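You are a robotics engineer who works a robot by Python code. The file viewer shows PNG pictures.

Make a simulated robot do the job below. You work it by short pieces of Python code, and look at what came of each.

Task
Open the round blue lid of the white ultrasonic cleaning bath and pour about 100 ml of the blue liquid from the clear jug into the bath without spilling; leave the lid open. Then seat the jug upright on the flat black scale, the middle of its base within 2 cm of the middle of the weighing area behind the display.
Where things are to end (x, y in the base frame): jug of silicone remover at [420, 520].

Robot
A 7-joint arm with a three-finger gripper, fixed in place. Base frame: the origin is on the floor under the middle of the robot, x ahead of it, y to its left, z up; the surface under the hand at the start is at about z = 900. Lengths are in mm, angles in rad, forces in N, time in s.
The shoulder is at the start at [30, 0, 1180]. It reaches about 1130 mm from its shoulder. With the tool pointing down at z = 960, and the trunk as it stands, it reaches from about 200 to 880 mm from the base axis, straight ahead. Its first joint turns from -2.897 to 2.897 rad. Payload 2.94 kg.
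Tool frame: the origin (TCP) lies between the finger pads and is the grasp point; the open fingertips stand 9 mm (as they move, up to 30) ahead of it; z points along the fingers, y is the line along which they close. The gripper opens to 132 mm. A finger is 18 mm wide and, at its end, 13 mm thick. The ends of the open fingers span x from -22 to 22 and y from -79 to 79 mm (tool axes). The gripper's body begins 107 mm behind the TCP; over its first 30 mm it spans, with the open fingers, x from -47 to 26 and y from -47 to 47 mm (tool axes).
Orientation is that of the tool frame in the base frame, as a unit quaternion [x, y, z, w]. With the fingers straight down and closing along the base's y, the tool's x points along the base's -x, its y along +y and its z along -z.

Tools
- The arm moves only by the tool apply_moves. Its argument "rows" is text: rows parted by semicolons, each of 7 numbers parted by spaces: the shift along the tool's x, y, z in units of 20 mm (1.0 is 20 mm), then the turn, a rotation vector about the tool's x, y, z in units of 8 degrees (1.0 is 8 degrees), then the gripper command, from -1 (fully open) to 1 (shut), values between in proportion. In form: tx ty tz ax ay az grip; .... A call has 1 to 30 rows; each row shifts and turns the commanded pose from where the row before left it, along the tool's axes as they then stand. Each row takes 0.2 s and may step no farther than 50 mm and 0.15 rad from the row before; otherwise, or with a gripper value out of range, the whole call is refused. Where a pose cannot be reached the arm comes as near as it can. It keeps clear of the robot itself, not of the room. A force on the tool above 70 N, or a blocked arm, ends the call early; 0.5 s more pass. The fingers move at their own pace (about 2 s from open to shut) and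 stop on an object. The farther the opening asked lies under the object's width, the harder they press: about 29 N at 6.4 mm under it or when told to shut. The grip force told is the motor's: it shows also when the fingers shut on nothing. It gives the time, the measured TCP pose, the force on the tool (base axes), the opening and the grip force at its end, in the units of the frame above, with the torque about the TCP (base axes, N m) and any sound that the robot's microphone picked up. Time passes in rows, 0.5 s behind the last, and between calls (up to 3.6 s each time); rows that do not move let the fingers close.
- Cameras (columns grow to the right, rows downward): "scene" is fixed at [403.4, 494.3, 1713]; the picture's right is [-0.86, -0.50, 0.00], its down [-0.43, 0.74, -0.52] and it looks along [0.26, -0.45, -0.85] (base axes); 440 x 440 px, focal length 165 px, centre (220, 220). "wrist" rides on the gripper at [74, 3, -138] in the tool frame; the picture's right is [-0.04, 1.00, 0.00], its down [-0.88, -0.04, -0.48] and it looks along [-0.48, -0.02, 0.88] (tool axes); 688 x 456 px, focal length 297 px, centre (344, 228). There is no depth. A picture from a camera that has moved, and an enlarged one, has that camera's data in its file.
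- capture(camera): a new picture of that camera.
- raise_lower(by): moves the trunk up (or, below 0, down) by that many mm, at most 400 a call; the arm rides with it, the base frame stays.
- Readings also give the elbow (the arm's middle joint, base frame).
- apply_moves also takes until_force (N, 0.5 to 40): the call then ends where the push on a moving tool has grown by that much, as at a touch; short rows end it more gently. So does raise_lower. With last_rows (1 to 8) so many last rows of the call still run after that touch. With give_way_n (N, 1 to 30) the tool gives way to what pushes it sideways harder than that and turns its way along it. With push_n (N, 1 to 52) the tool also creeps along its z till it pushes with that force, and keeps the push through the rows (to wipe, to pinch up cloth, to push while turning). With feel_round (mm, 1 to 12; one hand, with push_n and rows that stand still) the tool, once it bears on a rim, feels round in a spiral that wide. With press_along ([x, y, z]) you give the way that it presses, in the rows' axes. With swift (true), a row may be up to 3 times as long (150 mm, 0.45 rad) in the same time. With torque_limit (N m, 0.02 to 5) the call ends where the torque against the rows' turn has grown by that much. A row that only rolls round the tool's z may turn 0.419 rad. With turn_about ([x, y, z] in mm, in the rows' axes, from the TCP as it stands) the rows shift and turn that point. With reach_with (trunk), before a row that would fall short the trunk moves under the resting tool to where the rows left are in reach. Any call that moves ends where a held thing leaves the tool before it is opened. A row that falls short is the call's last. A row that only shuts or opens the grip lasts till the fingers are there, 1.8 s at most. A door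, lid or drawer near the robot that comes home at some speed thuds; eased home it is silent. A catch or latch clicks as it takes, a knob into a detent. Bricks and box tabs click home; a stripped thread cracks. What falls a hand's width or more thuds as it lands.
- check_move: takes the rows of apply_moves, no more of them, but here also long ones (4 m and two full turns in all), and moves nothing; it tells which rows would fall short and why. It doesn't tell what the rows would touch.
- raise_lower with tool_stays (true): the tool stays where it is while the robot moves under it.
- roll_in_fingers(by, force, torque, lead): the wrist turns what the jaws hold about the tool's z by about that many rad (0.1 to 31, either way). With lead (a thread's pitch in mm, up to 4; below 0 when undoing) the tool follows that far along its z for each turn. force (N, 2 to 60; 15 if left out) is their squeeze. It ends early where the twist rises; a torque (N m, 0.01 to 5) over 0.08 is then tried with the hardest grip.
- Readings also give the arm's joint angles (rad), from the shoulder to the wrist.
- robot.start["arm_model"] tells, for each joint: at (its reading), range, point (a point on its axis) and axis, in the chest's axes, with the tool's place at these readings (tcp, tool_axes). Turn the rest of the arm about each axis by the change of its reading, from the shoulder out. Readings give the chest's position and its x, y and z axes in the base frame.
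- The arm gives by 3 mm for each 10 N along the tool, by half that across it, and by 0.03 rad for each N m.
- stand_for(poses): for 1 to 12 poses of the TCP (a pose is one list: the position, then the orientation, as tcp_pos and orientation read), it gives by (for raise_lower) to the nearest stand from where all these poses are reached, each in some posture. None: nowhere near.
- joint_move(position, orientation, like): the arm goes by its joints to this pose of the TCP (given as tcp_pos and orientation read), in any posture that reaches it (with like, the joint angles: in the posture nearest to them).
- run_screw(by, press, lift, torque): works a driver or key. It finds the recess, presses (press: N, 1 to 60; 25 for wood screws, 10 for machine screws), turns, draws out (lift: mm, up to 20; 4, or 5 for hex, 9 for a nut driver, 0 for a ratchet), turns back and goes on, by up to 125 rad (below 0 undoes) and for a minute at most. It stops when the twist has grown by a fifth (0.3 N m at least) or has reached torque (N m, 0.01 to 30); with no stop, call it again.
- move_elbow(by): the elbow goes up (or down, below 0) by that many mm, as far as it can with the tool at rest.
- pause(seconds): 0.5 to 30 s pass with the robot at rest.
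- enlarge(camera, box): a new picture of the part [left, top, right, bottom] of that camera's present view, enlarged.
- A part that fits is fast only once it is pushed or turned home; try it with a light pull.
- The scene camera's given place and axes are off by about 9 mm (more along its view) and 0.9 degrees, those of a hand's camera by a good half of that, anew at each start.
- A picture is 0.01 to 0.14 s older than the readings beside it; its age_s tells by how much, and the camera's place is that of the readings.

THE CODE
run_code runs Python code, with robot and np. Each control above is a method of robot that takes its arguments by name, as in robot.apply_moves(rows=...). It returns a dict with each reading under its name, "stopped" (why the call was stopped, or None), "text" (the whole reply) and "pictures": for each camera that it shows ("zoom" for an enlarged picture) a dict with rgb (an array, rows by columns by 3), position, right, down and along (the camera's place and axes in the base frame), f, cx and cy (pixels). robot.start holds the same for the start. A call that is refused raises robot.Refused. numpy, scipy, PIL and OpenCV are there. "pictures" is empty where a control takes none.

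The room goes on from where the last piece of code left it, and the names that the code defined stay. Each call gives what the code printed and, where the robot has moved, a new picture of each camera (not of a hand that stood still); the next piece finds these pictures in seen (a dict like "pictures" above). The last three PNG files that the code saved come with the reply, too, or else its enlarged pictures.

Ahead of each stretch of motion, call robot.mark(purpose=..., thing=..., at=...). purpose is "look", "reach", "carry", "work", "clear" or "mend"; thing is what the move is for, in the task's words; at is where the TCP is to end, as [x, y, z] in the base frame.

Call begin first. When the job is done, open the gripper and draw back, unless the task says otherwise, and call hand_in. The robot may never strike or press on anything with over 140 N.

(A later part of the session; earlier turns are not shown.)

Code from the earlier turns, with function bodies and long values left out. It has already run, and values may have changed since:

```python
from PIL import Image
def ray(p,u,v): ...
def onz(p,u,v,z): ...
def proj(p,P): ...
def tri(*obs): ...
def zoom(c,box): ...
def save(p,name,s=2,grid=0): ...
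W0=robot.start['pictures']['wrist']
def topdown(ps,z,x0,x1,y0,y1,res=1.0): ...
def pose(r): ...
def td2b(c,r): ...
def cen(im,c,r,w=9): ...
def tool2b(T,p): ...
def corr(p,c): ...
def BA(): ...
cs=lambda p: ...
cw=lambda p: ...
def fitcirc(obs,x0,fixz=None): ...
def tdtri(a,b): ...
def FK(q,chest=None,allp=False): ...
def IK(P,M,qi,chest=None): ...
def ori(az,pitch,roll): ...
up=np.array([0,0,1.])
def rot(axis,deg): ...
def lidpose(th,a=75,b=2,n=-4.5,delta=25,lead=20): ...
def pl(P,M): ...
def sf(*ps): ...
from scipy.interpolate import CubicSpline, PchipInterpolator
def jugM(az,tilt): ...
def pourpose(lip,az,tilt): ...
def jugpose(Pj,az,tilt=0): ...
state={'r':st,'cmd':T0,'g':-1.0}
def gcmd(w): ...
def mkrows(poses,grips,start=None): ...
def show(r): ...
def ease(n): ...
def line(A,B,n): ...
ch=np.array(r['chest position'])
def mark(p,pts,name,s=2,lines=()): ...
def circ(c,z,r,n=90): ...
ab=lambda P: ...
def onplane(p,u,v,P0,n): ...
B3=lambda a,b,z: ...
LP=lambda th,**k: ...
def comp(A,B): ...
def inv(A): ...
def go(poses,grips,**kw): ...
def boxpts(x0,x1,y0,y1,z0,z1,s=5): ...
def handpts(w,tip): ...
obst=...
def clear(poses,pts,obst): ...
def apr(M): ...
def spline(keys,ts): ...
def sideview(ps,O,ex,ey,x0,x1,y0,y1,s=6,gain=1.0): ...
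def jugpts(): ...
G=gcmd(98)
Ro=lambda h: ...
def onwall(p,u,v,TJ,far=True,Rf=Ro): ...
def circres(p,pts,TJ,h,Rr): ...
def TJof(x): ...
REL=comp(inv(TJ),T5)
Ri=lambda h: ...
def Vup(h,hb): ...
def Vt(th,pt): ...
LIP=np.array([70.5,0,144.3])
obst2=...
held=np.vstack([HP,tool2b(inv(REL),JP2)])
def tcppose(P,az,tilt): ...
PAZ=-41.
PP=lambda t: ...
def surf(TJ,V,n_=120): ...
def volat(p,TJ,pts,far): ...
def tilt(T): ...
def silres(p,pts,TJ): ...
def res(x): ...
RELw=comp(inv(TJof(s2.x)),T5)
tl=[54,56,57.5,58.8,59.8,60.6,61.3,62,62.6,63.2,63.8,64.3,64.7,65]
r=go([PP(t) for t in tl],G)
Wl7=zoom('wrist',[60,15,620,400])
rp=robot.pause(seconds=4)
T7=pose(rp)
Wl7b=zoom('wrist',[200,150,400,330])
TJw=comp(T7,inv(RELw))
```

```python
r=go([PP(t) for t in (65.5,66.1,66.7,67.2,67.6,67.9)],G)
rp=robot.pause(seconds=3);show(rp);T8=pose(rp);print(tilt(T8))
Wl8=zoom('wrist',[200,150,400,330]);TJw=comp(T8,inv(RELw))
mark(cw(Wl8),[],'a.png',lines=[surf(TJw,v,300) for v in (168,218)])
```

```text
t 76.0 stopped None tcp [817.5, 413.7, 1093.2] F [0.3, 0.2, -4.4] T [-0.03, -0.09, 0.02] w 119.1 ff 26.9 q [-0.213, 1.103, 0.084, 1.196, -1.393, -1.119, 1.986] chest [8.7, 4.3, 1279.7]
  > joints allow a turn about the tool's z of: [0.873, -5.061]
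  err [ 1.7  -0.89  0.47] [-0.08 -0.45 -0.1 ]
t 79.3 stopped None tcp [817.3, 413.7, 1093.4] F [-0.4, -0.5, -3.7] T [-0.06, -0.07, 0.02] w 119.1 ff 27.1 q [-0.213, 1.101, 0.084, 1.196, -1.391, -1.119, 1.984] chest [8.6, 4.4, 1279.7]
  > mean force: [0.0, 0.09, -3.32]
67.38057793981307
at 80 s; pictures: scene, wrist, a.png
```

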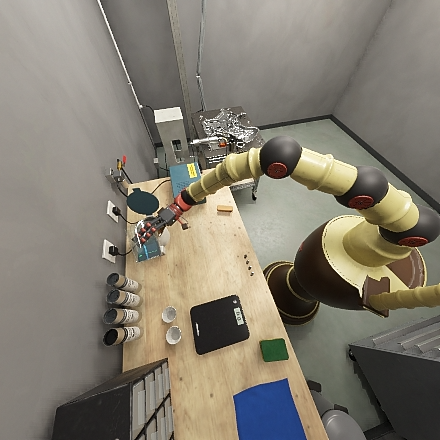

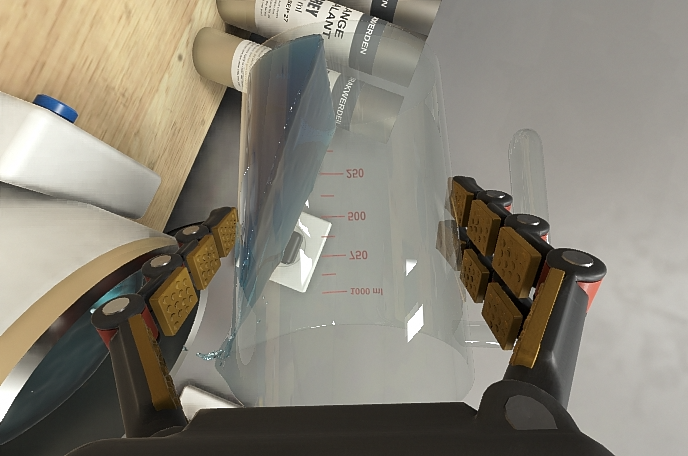

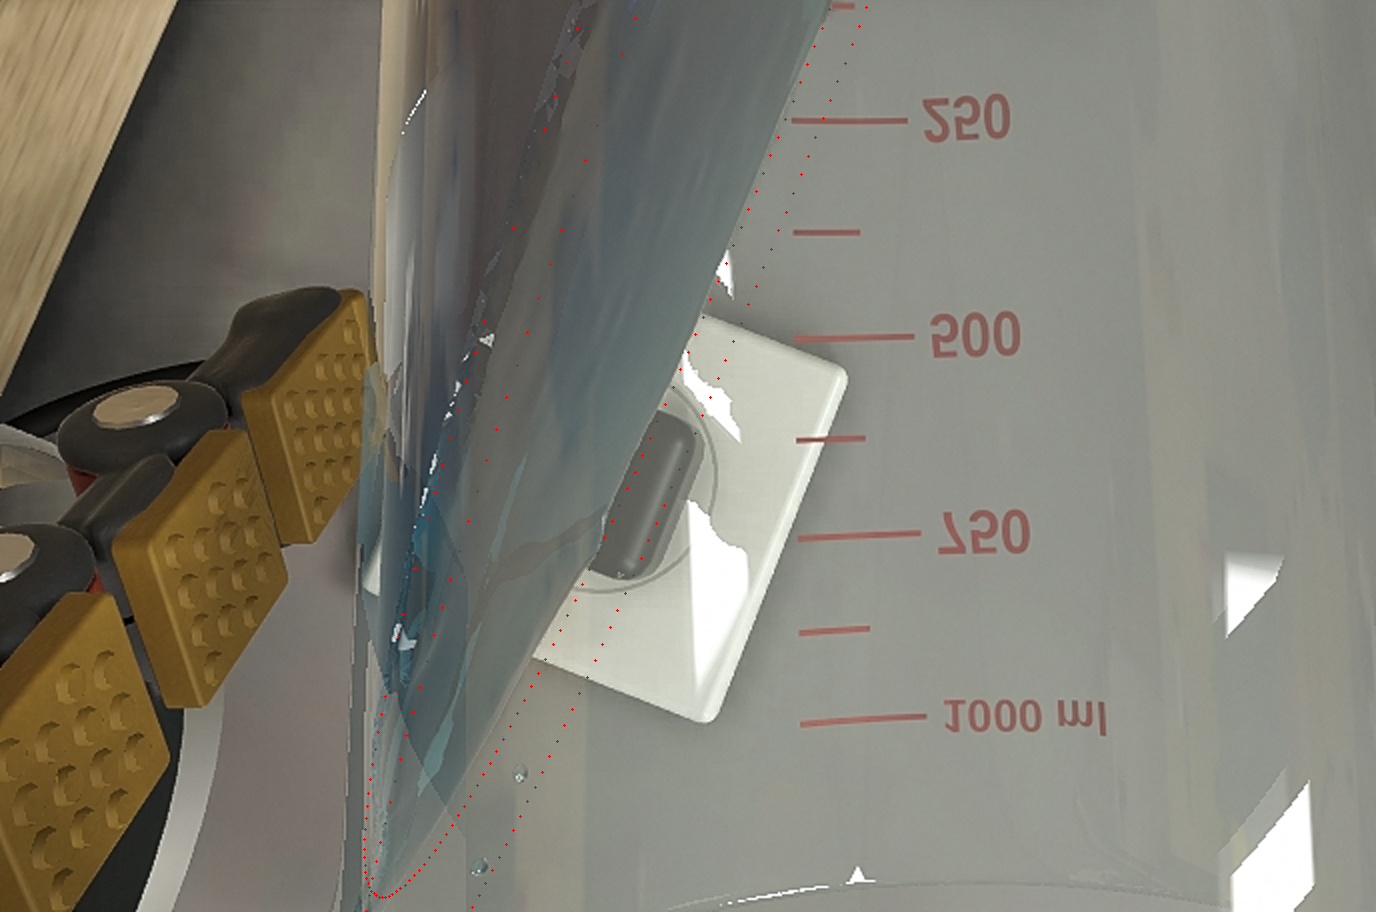

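```python
r=go([PP(t) for t in (66,63,59.5,56,52.5,49.5,47,45)],G)
Sk=zoom('scene',[180,283,260,363]);save(Sk,'a.png',2,50)
```

```text
t 86.4 stopped None tcp [804.7, 425.4, 1087.6] F [0.2, 0.1, -3.8] T [-0.03, -0.06, 0.0] w 119.1 ff 27.1 q [-0.265, 0.967, 0.131, 1.309, -1.382, -0.892, 1.635] chest [9.7, 4.2, 1279.3]
  > joints allow a turn about the tool's z of: [1.222, -4.712]
  err [ 1.18  0.13 -0.56] [ 0.01 -0.16 -0.  ]
at 86 s; pictures: scene, wrist, a.png
```

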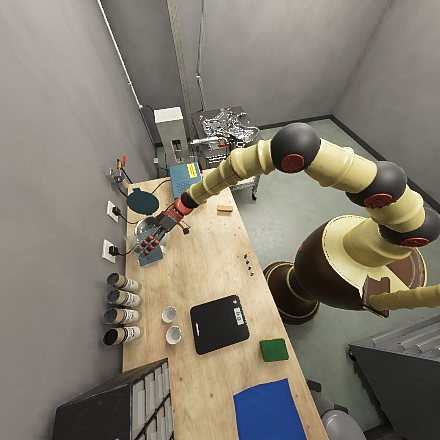

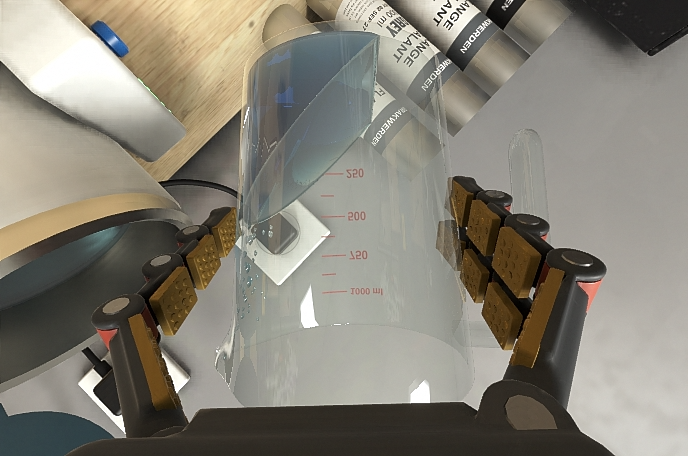

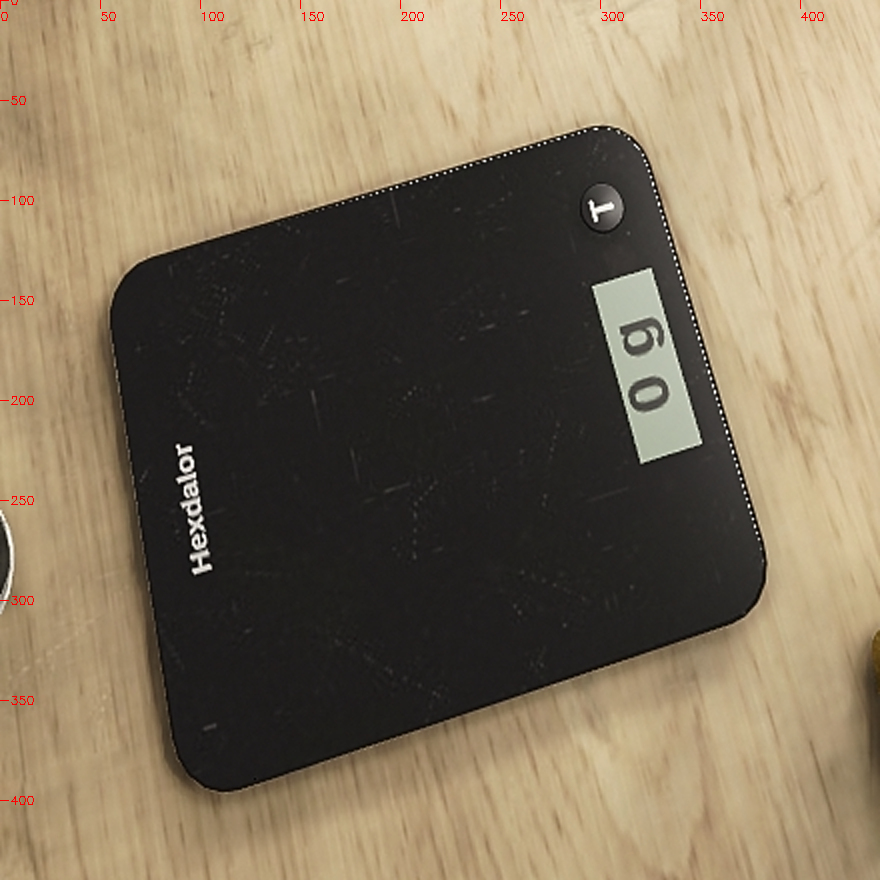

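```python
rp=robot.pause(seconds=3);show(rp);T9=pose(rp)
Wl9=zoom('wrist',[170,15,500,235]);TJw=comp(T9,inv(RELw))
mark(cw(Wl9),[],'a.png',lines=[surf(TJw,v,300) for v in (145,165,185)])
c=cs(Sk)
def inter(a,b,c_,d):
    h=lambda p:np.array([p[0],p[1],1.]);x=np.cross(np.cross(h(a),h(b)),np.cross(h(c_),h(d)));return x[:2]/x[2]
E=[((150,256),(590,127)),((650,165),(765,555)),((735,624),(240,791)),((173,745),(110,315))]
cor=[inter(*E[i],*E[(i+1)%4]) for i in range(4)]
for z in (912,918,924):
    C4=np.array([onz(c,*(p/2),z) for p in cor]);D=np.array([onz(c,u/2,v/2,z) for u,v in((592,286),(641,463))])
    back=(C4[2]+C4[3])/2;print(z,C4[:,:2].ravel(),'centre',C4.mean(0),'area',(back+D.mean(0))/2,'corner tip',onz(c,121/2,279/2,z),onz(cw(W0),1337/2,58/2,z))
```

```text
t 89.4 stopped None tcp [804.7, 425.3, 1087.8] F [-0.1, 0.0, -3.5] T [-0.05, -0.08, -0.01] w 119.1 ff 26.8 q [-0.267, 0.965, 0.131, 1.311, -1.386, -0.888, 1.639] chest [9.9, 4.2, 1279.3]
  > mean force: [0.03, -0.04, -3.2]
912 [394.87 370.69 275.64 491.42 430.65 645.99 550.35 524.56] centre [412.88 508.17 912.  ] area [425.4  520.43 912.  ] corner tip [542.47 523.77 912.  ] [539.87 528.44 912.  ]
918 [394.93 371.63 276.6  491.45 430.45 644.86 549.26 524.35] centre [412.81 508.07 918.  ] area [425.24 520.25 918.  ] corner tip [541.44 523.56 918.  ] [540.23 522.91 918.  ]
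924 [395.   372.56 277.56 491.48 430.25 643.74 548.17 524.13] centre [412.75 507.98 924.  ] area [425.08 520.06 924.  ] corner tip [540.4  523.35 924.  ] [540.59 517.38 924.  ]
at 89 s; pictures: scene, wrist, a.png
```

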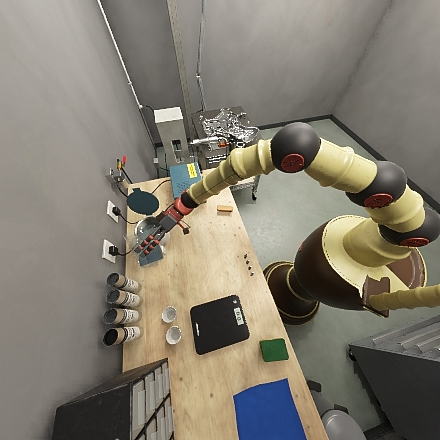

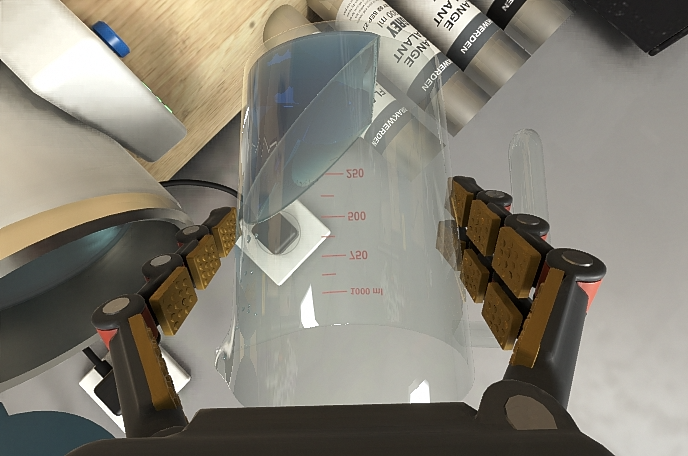

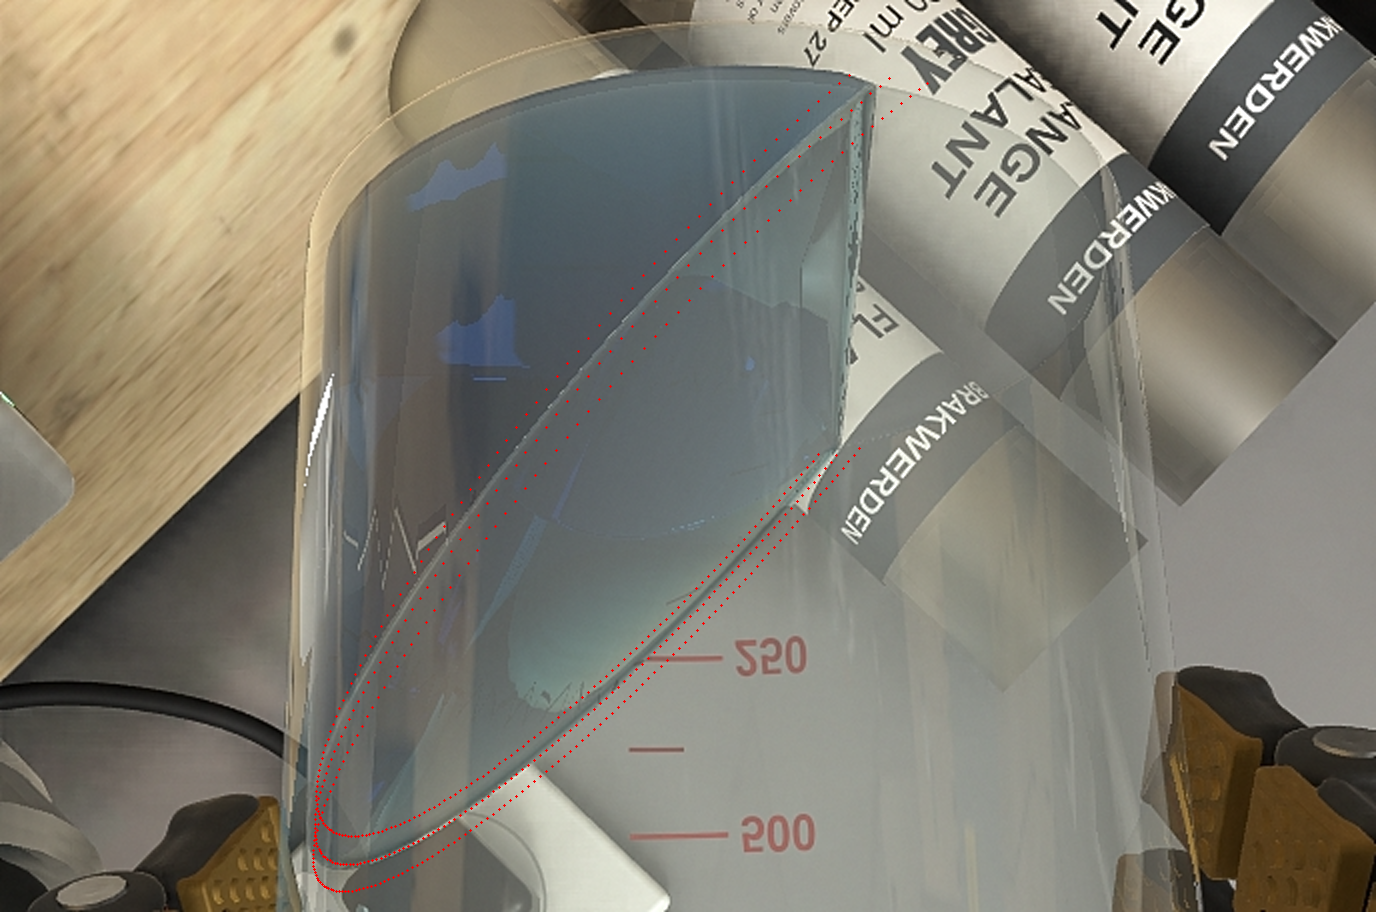

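```python
SC=np.array([424,520,917.5])
Pend,Mend=jugpose(SC,PAZ)
Pc,Mc=state['cmd']
keys=[[*Pc,PAZ,45],[783,440,1091,PAZ,33],[700,458,1090,PAZ,10],[560,490,1080,PAZ,0],[*(Pend+np.array([22,-4,48])),PAZ,0],[*(Pend+14*up),PAZ,0]];ts=[0,3,8,14,20,25]
f=PchipInterpolator(ts,np.array(keys));ps=[tcppose(v[:3],v[3],v[4]) for v in f(np.arange(1,26))]
obst2['cups']=np.vstack([circ(c_,z,31,24) for c_ in((595,583),(538,630)) for z in np.linspace(900,985,10)]);obst2['noz']=obst['noz']
cl=clear(ps,held,obst2);print(cl)
c1=robot.check_move(rows=mkrows(ps+[(Pend,Mend),(Pend-50*Mend[:,2],Mend),(Pend-100*Mend[:,2],Mend),(Pend-110*Mend[:,2]+40*up,Mend)],G))['text'];print(c1)
q=np.array(rp['joint angles'])
for p in ps[::3]:
    q,e=IK(*p,q,ch);print(q)
if 'every row' in c1 and min(cl['cart'])>35 and min(cl['bath'])>=12 and min(cl['cups'])>25:
    robot.mark(purpose='carry',thing='clear jug',at=[float(v) for v in Pend])
    r=go(ps,G)
    print('jug base',comp(pose(r),inv(REL))[0])
    save(zoom('scene',[175,280,275,380]),'a.png');save(zoom('scene',[115,185,200,270]),'b.png')
```

```text
{'bath': [23, 30, 37, 46, 58, 73, 83, 94, 109, 126, 147, 168, 190, 210, 231, 249, 268, 284, 298, 306, 311, 316, 319, 320, 320], 'lid': [118, 131, 142, 153, 168, 186, 205, 224, 243, 264, 287, 310, 332, 353, 373, 395, 415, 434, 449, 459, 466, 472, 477, 480, 481], 'cart': [54, 53, 54, 57, 63, 69, 75, 83, 93, 104, 114, 128, 143, 154, 166, 177, 188, 199, 208, 215, 219, 223, 227, 229, 230], 'cups': [154, 146, 137, 126, 114, 102, 89, 76, 63, 50, 38, 30, 25, 24, 27, 36, 48, 55, 60, 64, 67, 70, 72, 74, 74], 'noz': [264, 260, 254, 246, 236, 224, 212, 202, 192, 183, 172, 162, 153, 145, 137, 131, 127, 125, 124, 123, 122, 121, 120, 119, 116]}
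every row is in reach
[-0.29  0.96  0.13  1.31 -1.38 -0.84  1.59]
[-0.35  0.84  0.2   1.41 -1.24 -0.7   1.3 ]
[-0.44  0.66  0.34  1.54 -0.91 -0.58  0.8 ]
[-0.54  0.52  0.45  1.65 -0.56 -0.57  0.4 ]
[-0.67  0.42  0.53  1.77 -0.24 -0.62  0.11]
[-0.79  0.38  0.57  1.85 -0.06 -0.7   0.01]
[-0.9   0.37  0.61  1.9   0.09 -0.78 -0.04]
[-0.95  0.4   0.64  1.9   0.14 -0.83 -0.04]
[-0.97  0.44  0.66  1.88  0.16 -0.87 -0.04]
at 89 s; pictures: scene, wrist
```

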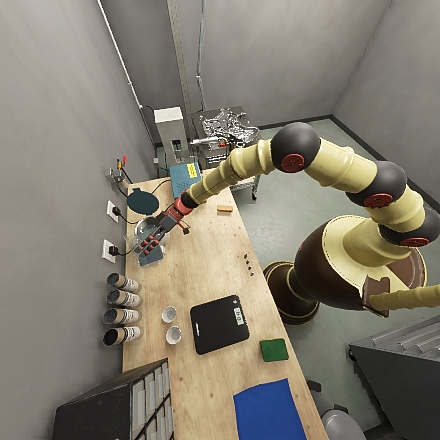

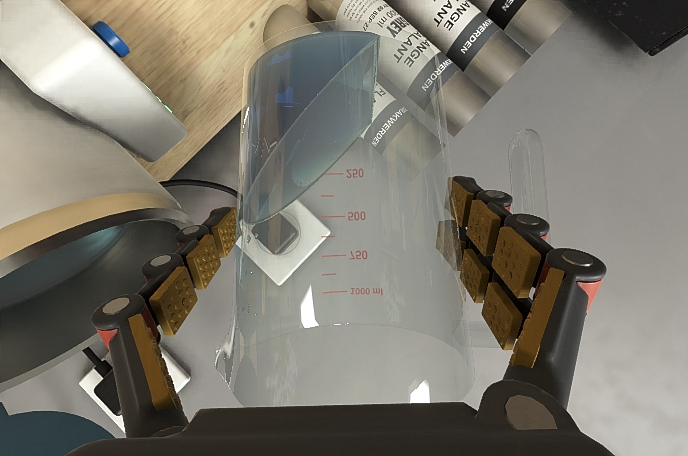

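```python
keys=[[*Pc,PAZ,45],[783,438,1091,PAZ,33],[700,447,1091,PAZ,10],[560,466,1085,PAZ,0],[*(Pend+np.array([22,-8,50])),PAZ,0],[*(Pend+14*up),PAZ,0]]
f=PchipInterpolator(ts,np.array(keys));ps=[tcppose(v[:3],v[3],v[4]) for v in f(np.arange(1,26))]
cl=clear(ps,held,obst2);print({k:min(v) for k,v in cl.items()})
if min(cl['cart'])>35 and min(cl['bath'])>=12 and min(cl['cups'])>25:
    robot.mark(purpose='carry',thing='clear jug',at=[float(v) for v in Pend])
    r=go(ps,G)
    print('jug base',comp(pose(r),inv(REL))[0])
    save(zoom('scene',[175,280,275,380]),'a.png');save(zoom('scene',[115,185,200,270]),'b.png')
```

```text
{'bath': 23, 'lid': 118, 'cart': 54, 'cups': 46, 'noz': 116}
t 95.1 stopped None tcp [428.1, 519.1, 1008.4] F [-0.1, 1.1, -3.2] T [-0.01, -0.01, 0.01] w 119.1 ff 26.8 q [-0.963, 0.461, 0.616, 1.916, 0.15, -0.897, -0.037] chest [3.8, 5.5, 1279.1]
  > joints allow a turn about the tool's z of: [2.967, -2.967]
  err [ 2.07  0.26 -2.25] [-0.11 -0.14  0.08]
jug base [426.26 520.11 929.25]
at 95 s; pictures: scene, wrist, a.png, b.png
```

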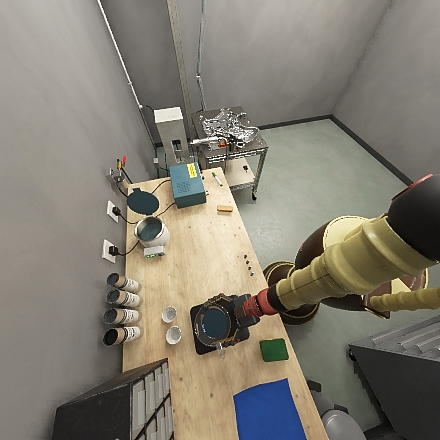

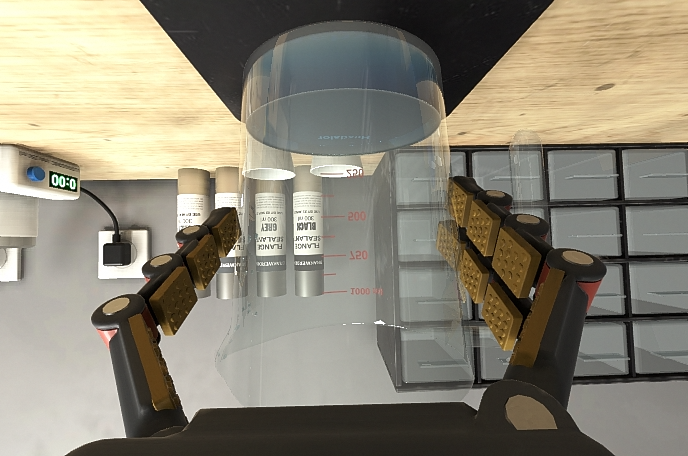

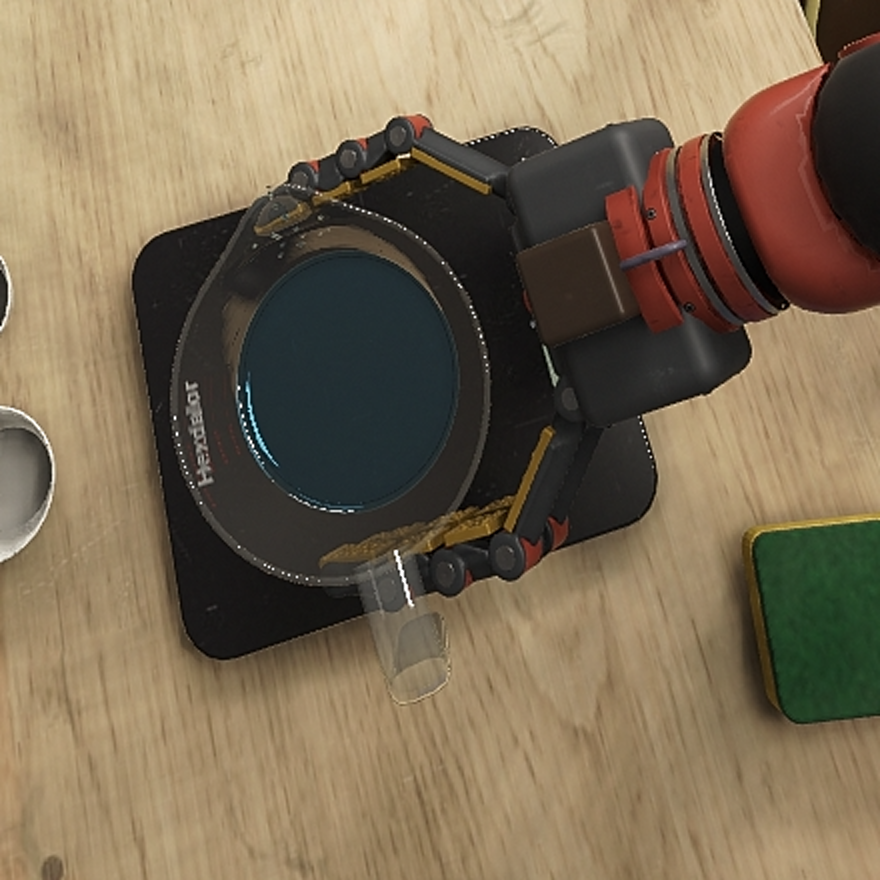

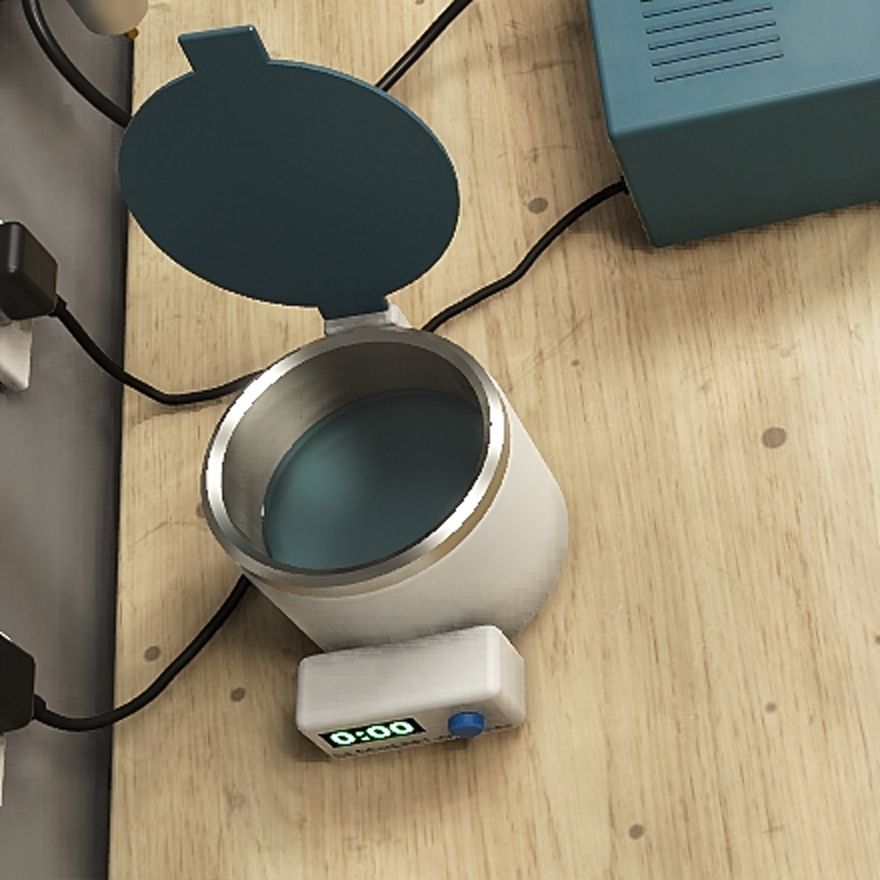

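```python
Pc,Mc=state['cmd']
dz=np.cumsum([2.5,2.5,2]+[1.0]*13)
ps=[(Pc+np.array([-2*min(1,d/7),0,-d]),Mc) for d in dz]
r=go(ps,G,until_force=3)
print('jug base',comp(pose(r),inv(REL))[0])
rp=robot.pause(seconds=0.6);show(rp)
```

```text
t 97.8 stopped stopped in row 11: the force on the tool changed by as much as was asked; the commanded pose now lies on the row's line, as far along as the tool got tcp [425.7, 518.3, 996.7] F [-0.5, 0.7, -2.5] T [-0.04, -0.02, 0.02] w 119.1 ff 26.6 q [-0.969, 0.503, 0.604, 1.916, 0.154, -0.929, -0.033] chest [3.7, 5.5, 1279.1]
  > joints allow a turn about the tool's z of: [2.967, -2.967]
  > stopped in row 11: the force on the tool changed by as much as was asked; the commanded pose now lies on the row's line, as far along as the tool got
  err [ 1.67 -0.54  6.05] [-0.02 -0.21 -0.03]
jug base [423.96 519.44 917.55]
t 98.4 stopped None tcp [425.9, 518.2, 997.0] F [-0.4, 0.7, -3.4] T [0.0, -0.03, -0.04] w 119.1 ff 27.2 q [-0.969, 0.503, 0.602, 1.916, 0.154, -0.929, -0.033] chest [3.8, 5.5, 1279.1]
  > mean force: [-0.2, 0.17, -3.26]
at 98 s; pictures: scene, wrist
```

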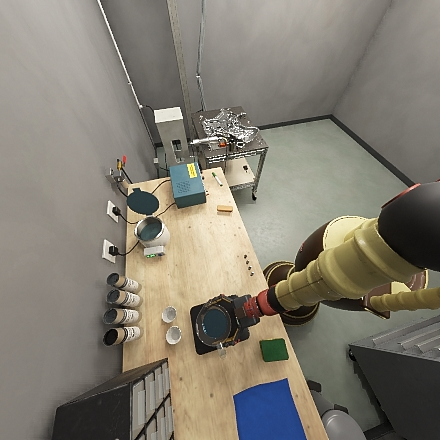

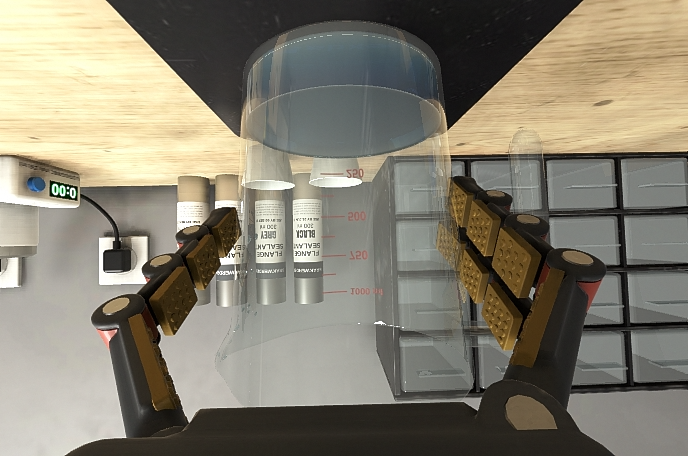

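```python
Pc,Mc=state['cmd']
r=go([(Pc-0.6*up,Mc),(Pc-1.2*up,Mc),(Pc-1.2*up,Mc),(Pc-1.2*up,Mc),(Pc-1.2*up,Mc)],G)
print('jug base',comp(pose(r),inv(REL))[0])
```

```text
t 99.4 stopped None tcp [427.1, 519.2, 994.7] F [0.7, -0.5, 0.8] T [0.12, -0.01, -0.02] w 119.1 ff 27.3 q [-0.969, 0.506, 0.606, 1.913, 0.154, -0.935, -0.031] chest [3.9, 4.9, 1279.9]
  > mean force: [0.79, -0.99, 1.06]
  > joints allow a turn about the tool's z of: [2.967, -2.967]
  err [ 1.4  0.9 -0.8] [ 0.28 -0.1  -0.17]
jug base [425.5  520.73 915.55]
at 99 s; pictures: scene, wrist
```

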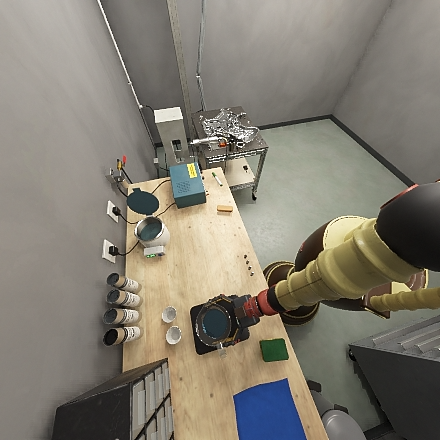

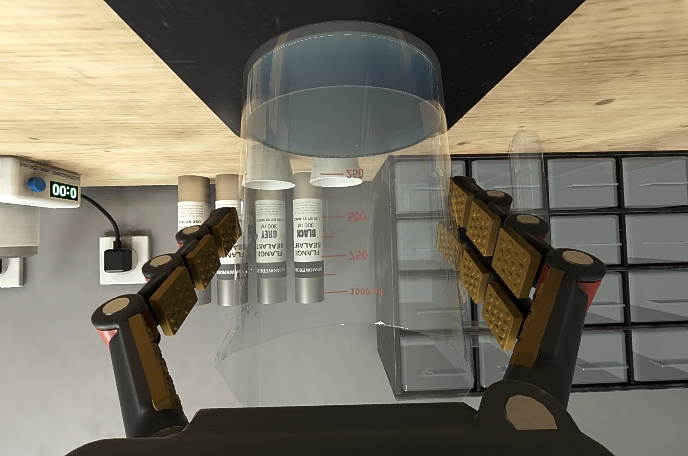

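```python
Pc,Mc=state['cmd'];hz=Mc[:,2].copy();hz[2]=0;hz/=np.linalg.norm(hz)
ps=[(Pc-hz*d+up*(0.3*d+0.0035*d*d),Mc) for d in 115*ease(10)]
c1=robot.check_move(rows=mkrows(ps,-1.))['text'];print(c1)
robot.mark(purpose='clear',thing='clear jug',at=[float(v) for v in ps[-1][0]])
r=go([(Pc,Mc)],-1.)
if 'every row' in c1 and r['grip_width']>129 and np.linalg.norm(r['force'])<2.5:
    r=go(ps,-1.)
    Se=zoom('scene',[180,283,265,368])
    mark(cs(Se),[[420,520,917.5],[425,520,917.5]],'a.png',lines=[circ([425,520],917.5,50),circ([425,520],1061,59.4)])
```

```text
every row is in reach
t 100.8 stopped None tcp [426.7, 519.2, 994.8] F [-0.3, 0.2, -0.4] T [0.01, -0.02, -0.01] w 131.8 ff 0.2 q [-0.969, 0.504, 0.604, 1.915, 0.152, -0.932, -0.03] chest [3.7, 5.4, 1279.9]
  > mean force: [-0.07, 0.03, -0.7]
  > joints allow a turn about the tool's z of: [2.967, -2.967]
  err [ 1.   0.9 -0.7] [ 0.24 -0.01 -0.15]
t 103.4 stopped None tcp [349.1, 435.2, 1075.5] F [-0.2, -0.2, -0.4] T [-0.01, 0.02, -0.02] w 131.8 ff 0.0 q [-1.021, 0.192, 0.632, 2.25, 0.202, -0.979, -0.026] chest [5.0, 4.2, 1279.9]
  > joints allow a turn about the tool's z of: [2.967, -2.967]
  err [ 1.24  1.55 -0.79] [ 0.24 -0.01 -0.15]
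at 103 s; pictures: scene, wrist, a.png
```

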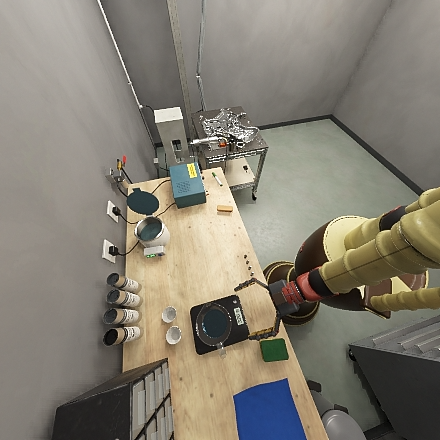

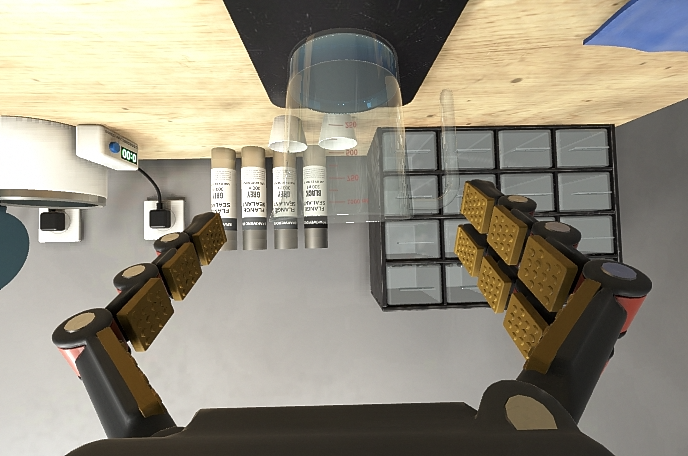

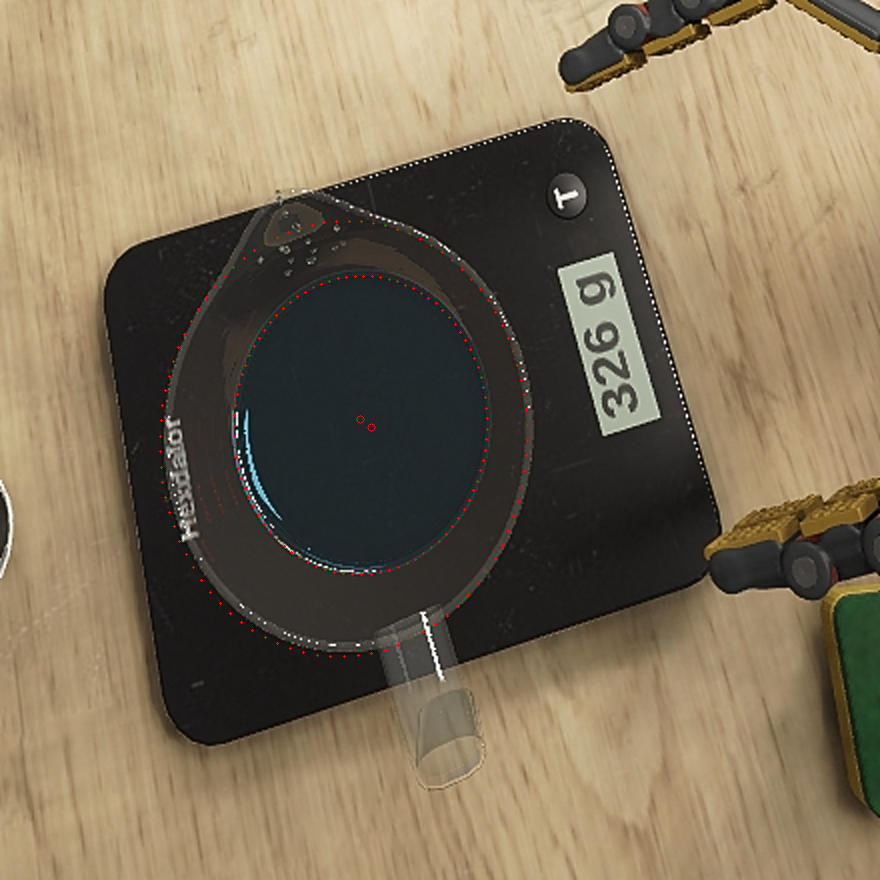

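```python
Sf=robot.capture(camera='scene')['pictures']['scene']
St2=[Sf]+[zoom('scene',[x,y,x+110,y+110]) for x in (100,200) for y in (140,240,330)]
Image.fromarray(topdown(St2,900,150,1150,-300,800)).save('a.png')
save(zoom('wrist',[260,15,440,135]),'b.png')
```

```text
at 103 s; pictures: a.png, b.png
```

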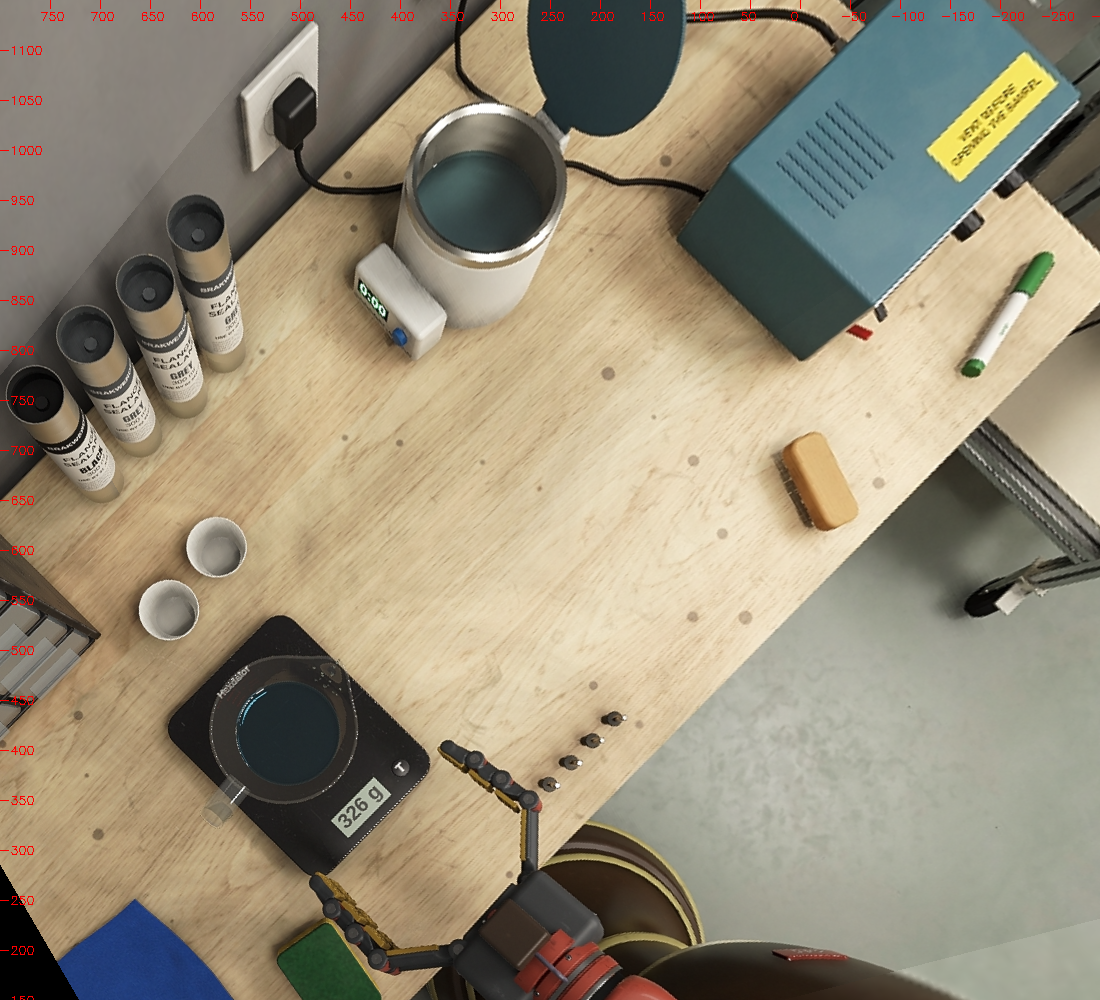

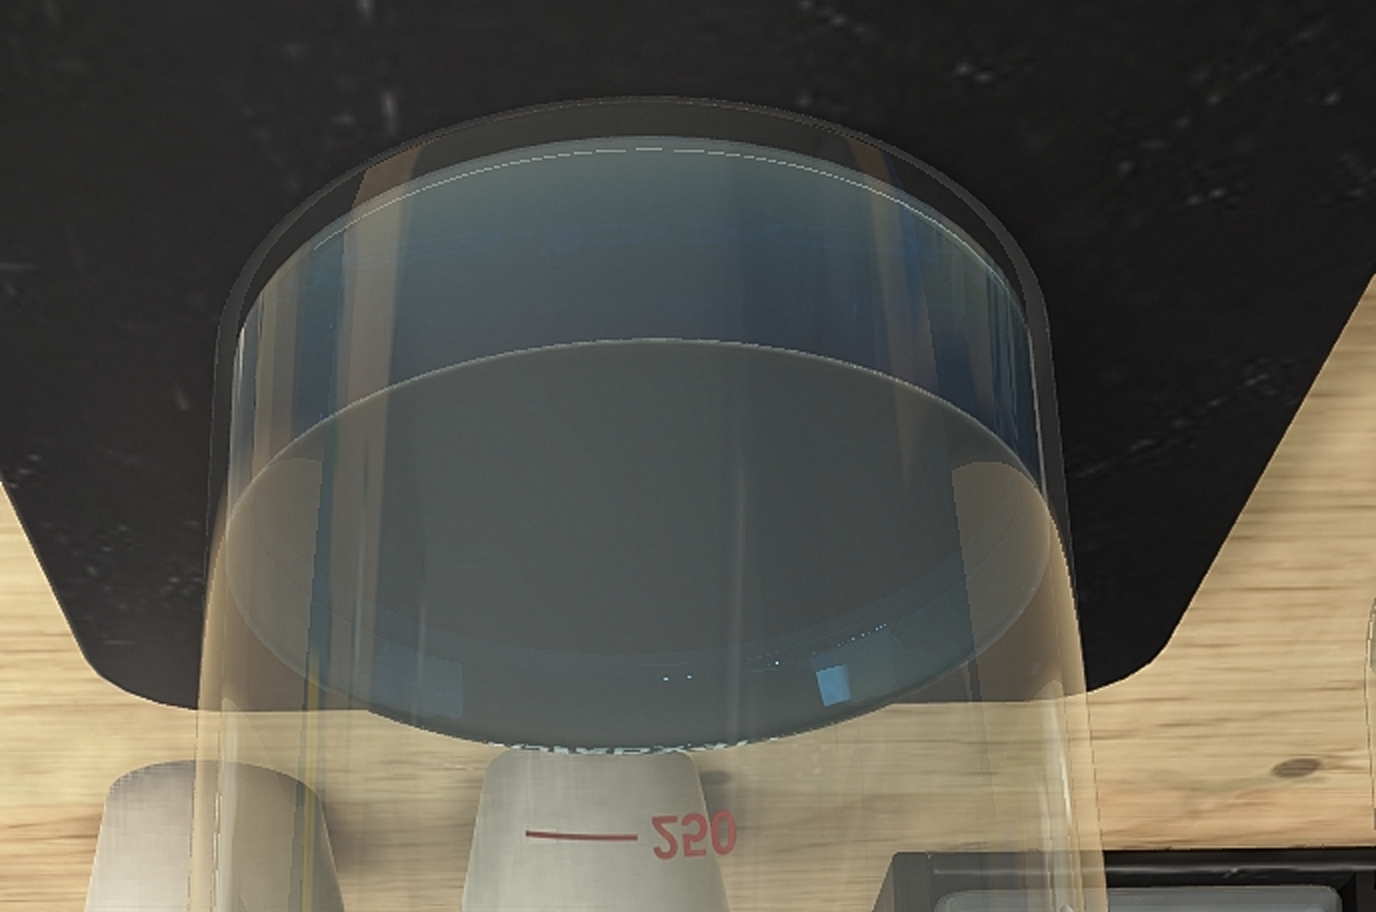

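Request:
hand_in()

```text
Handed in.
```

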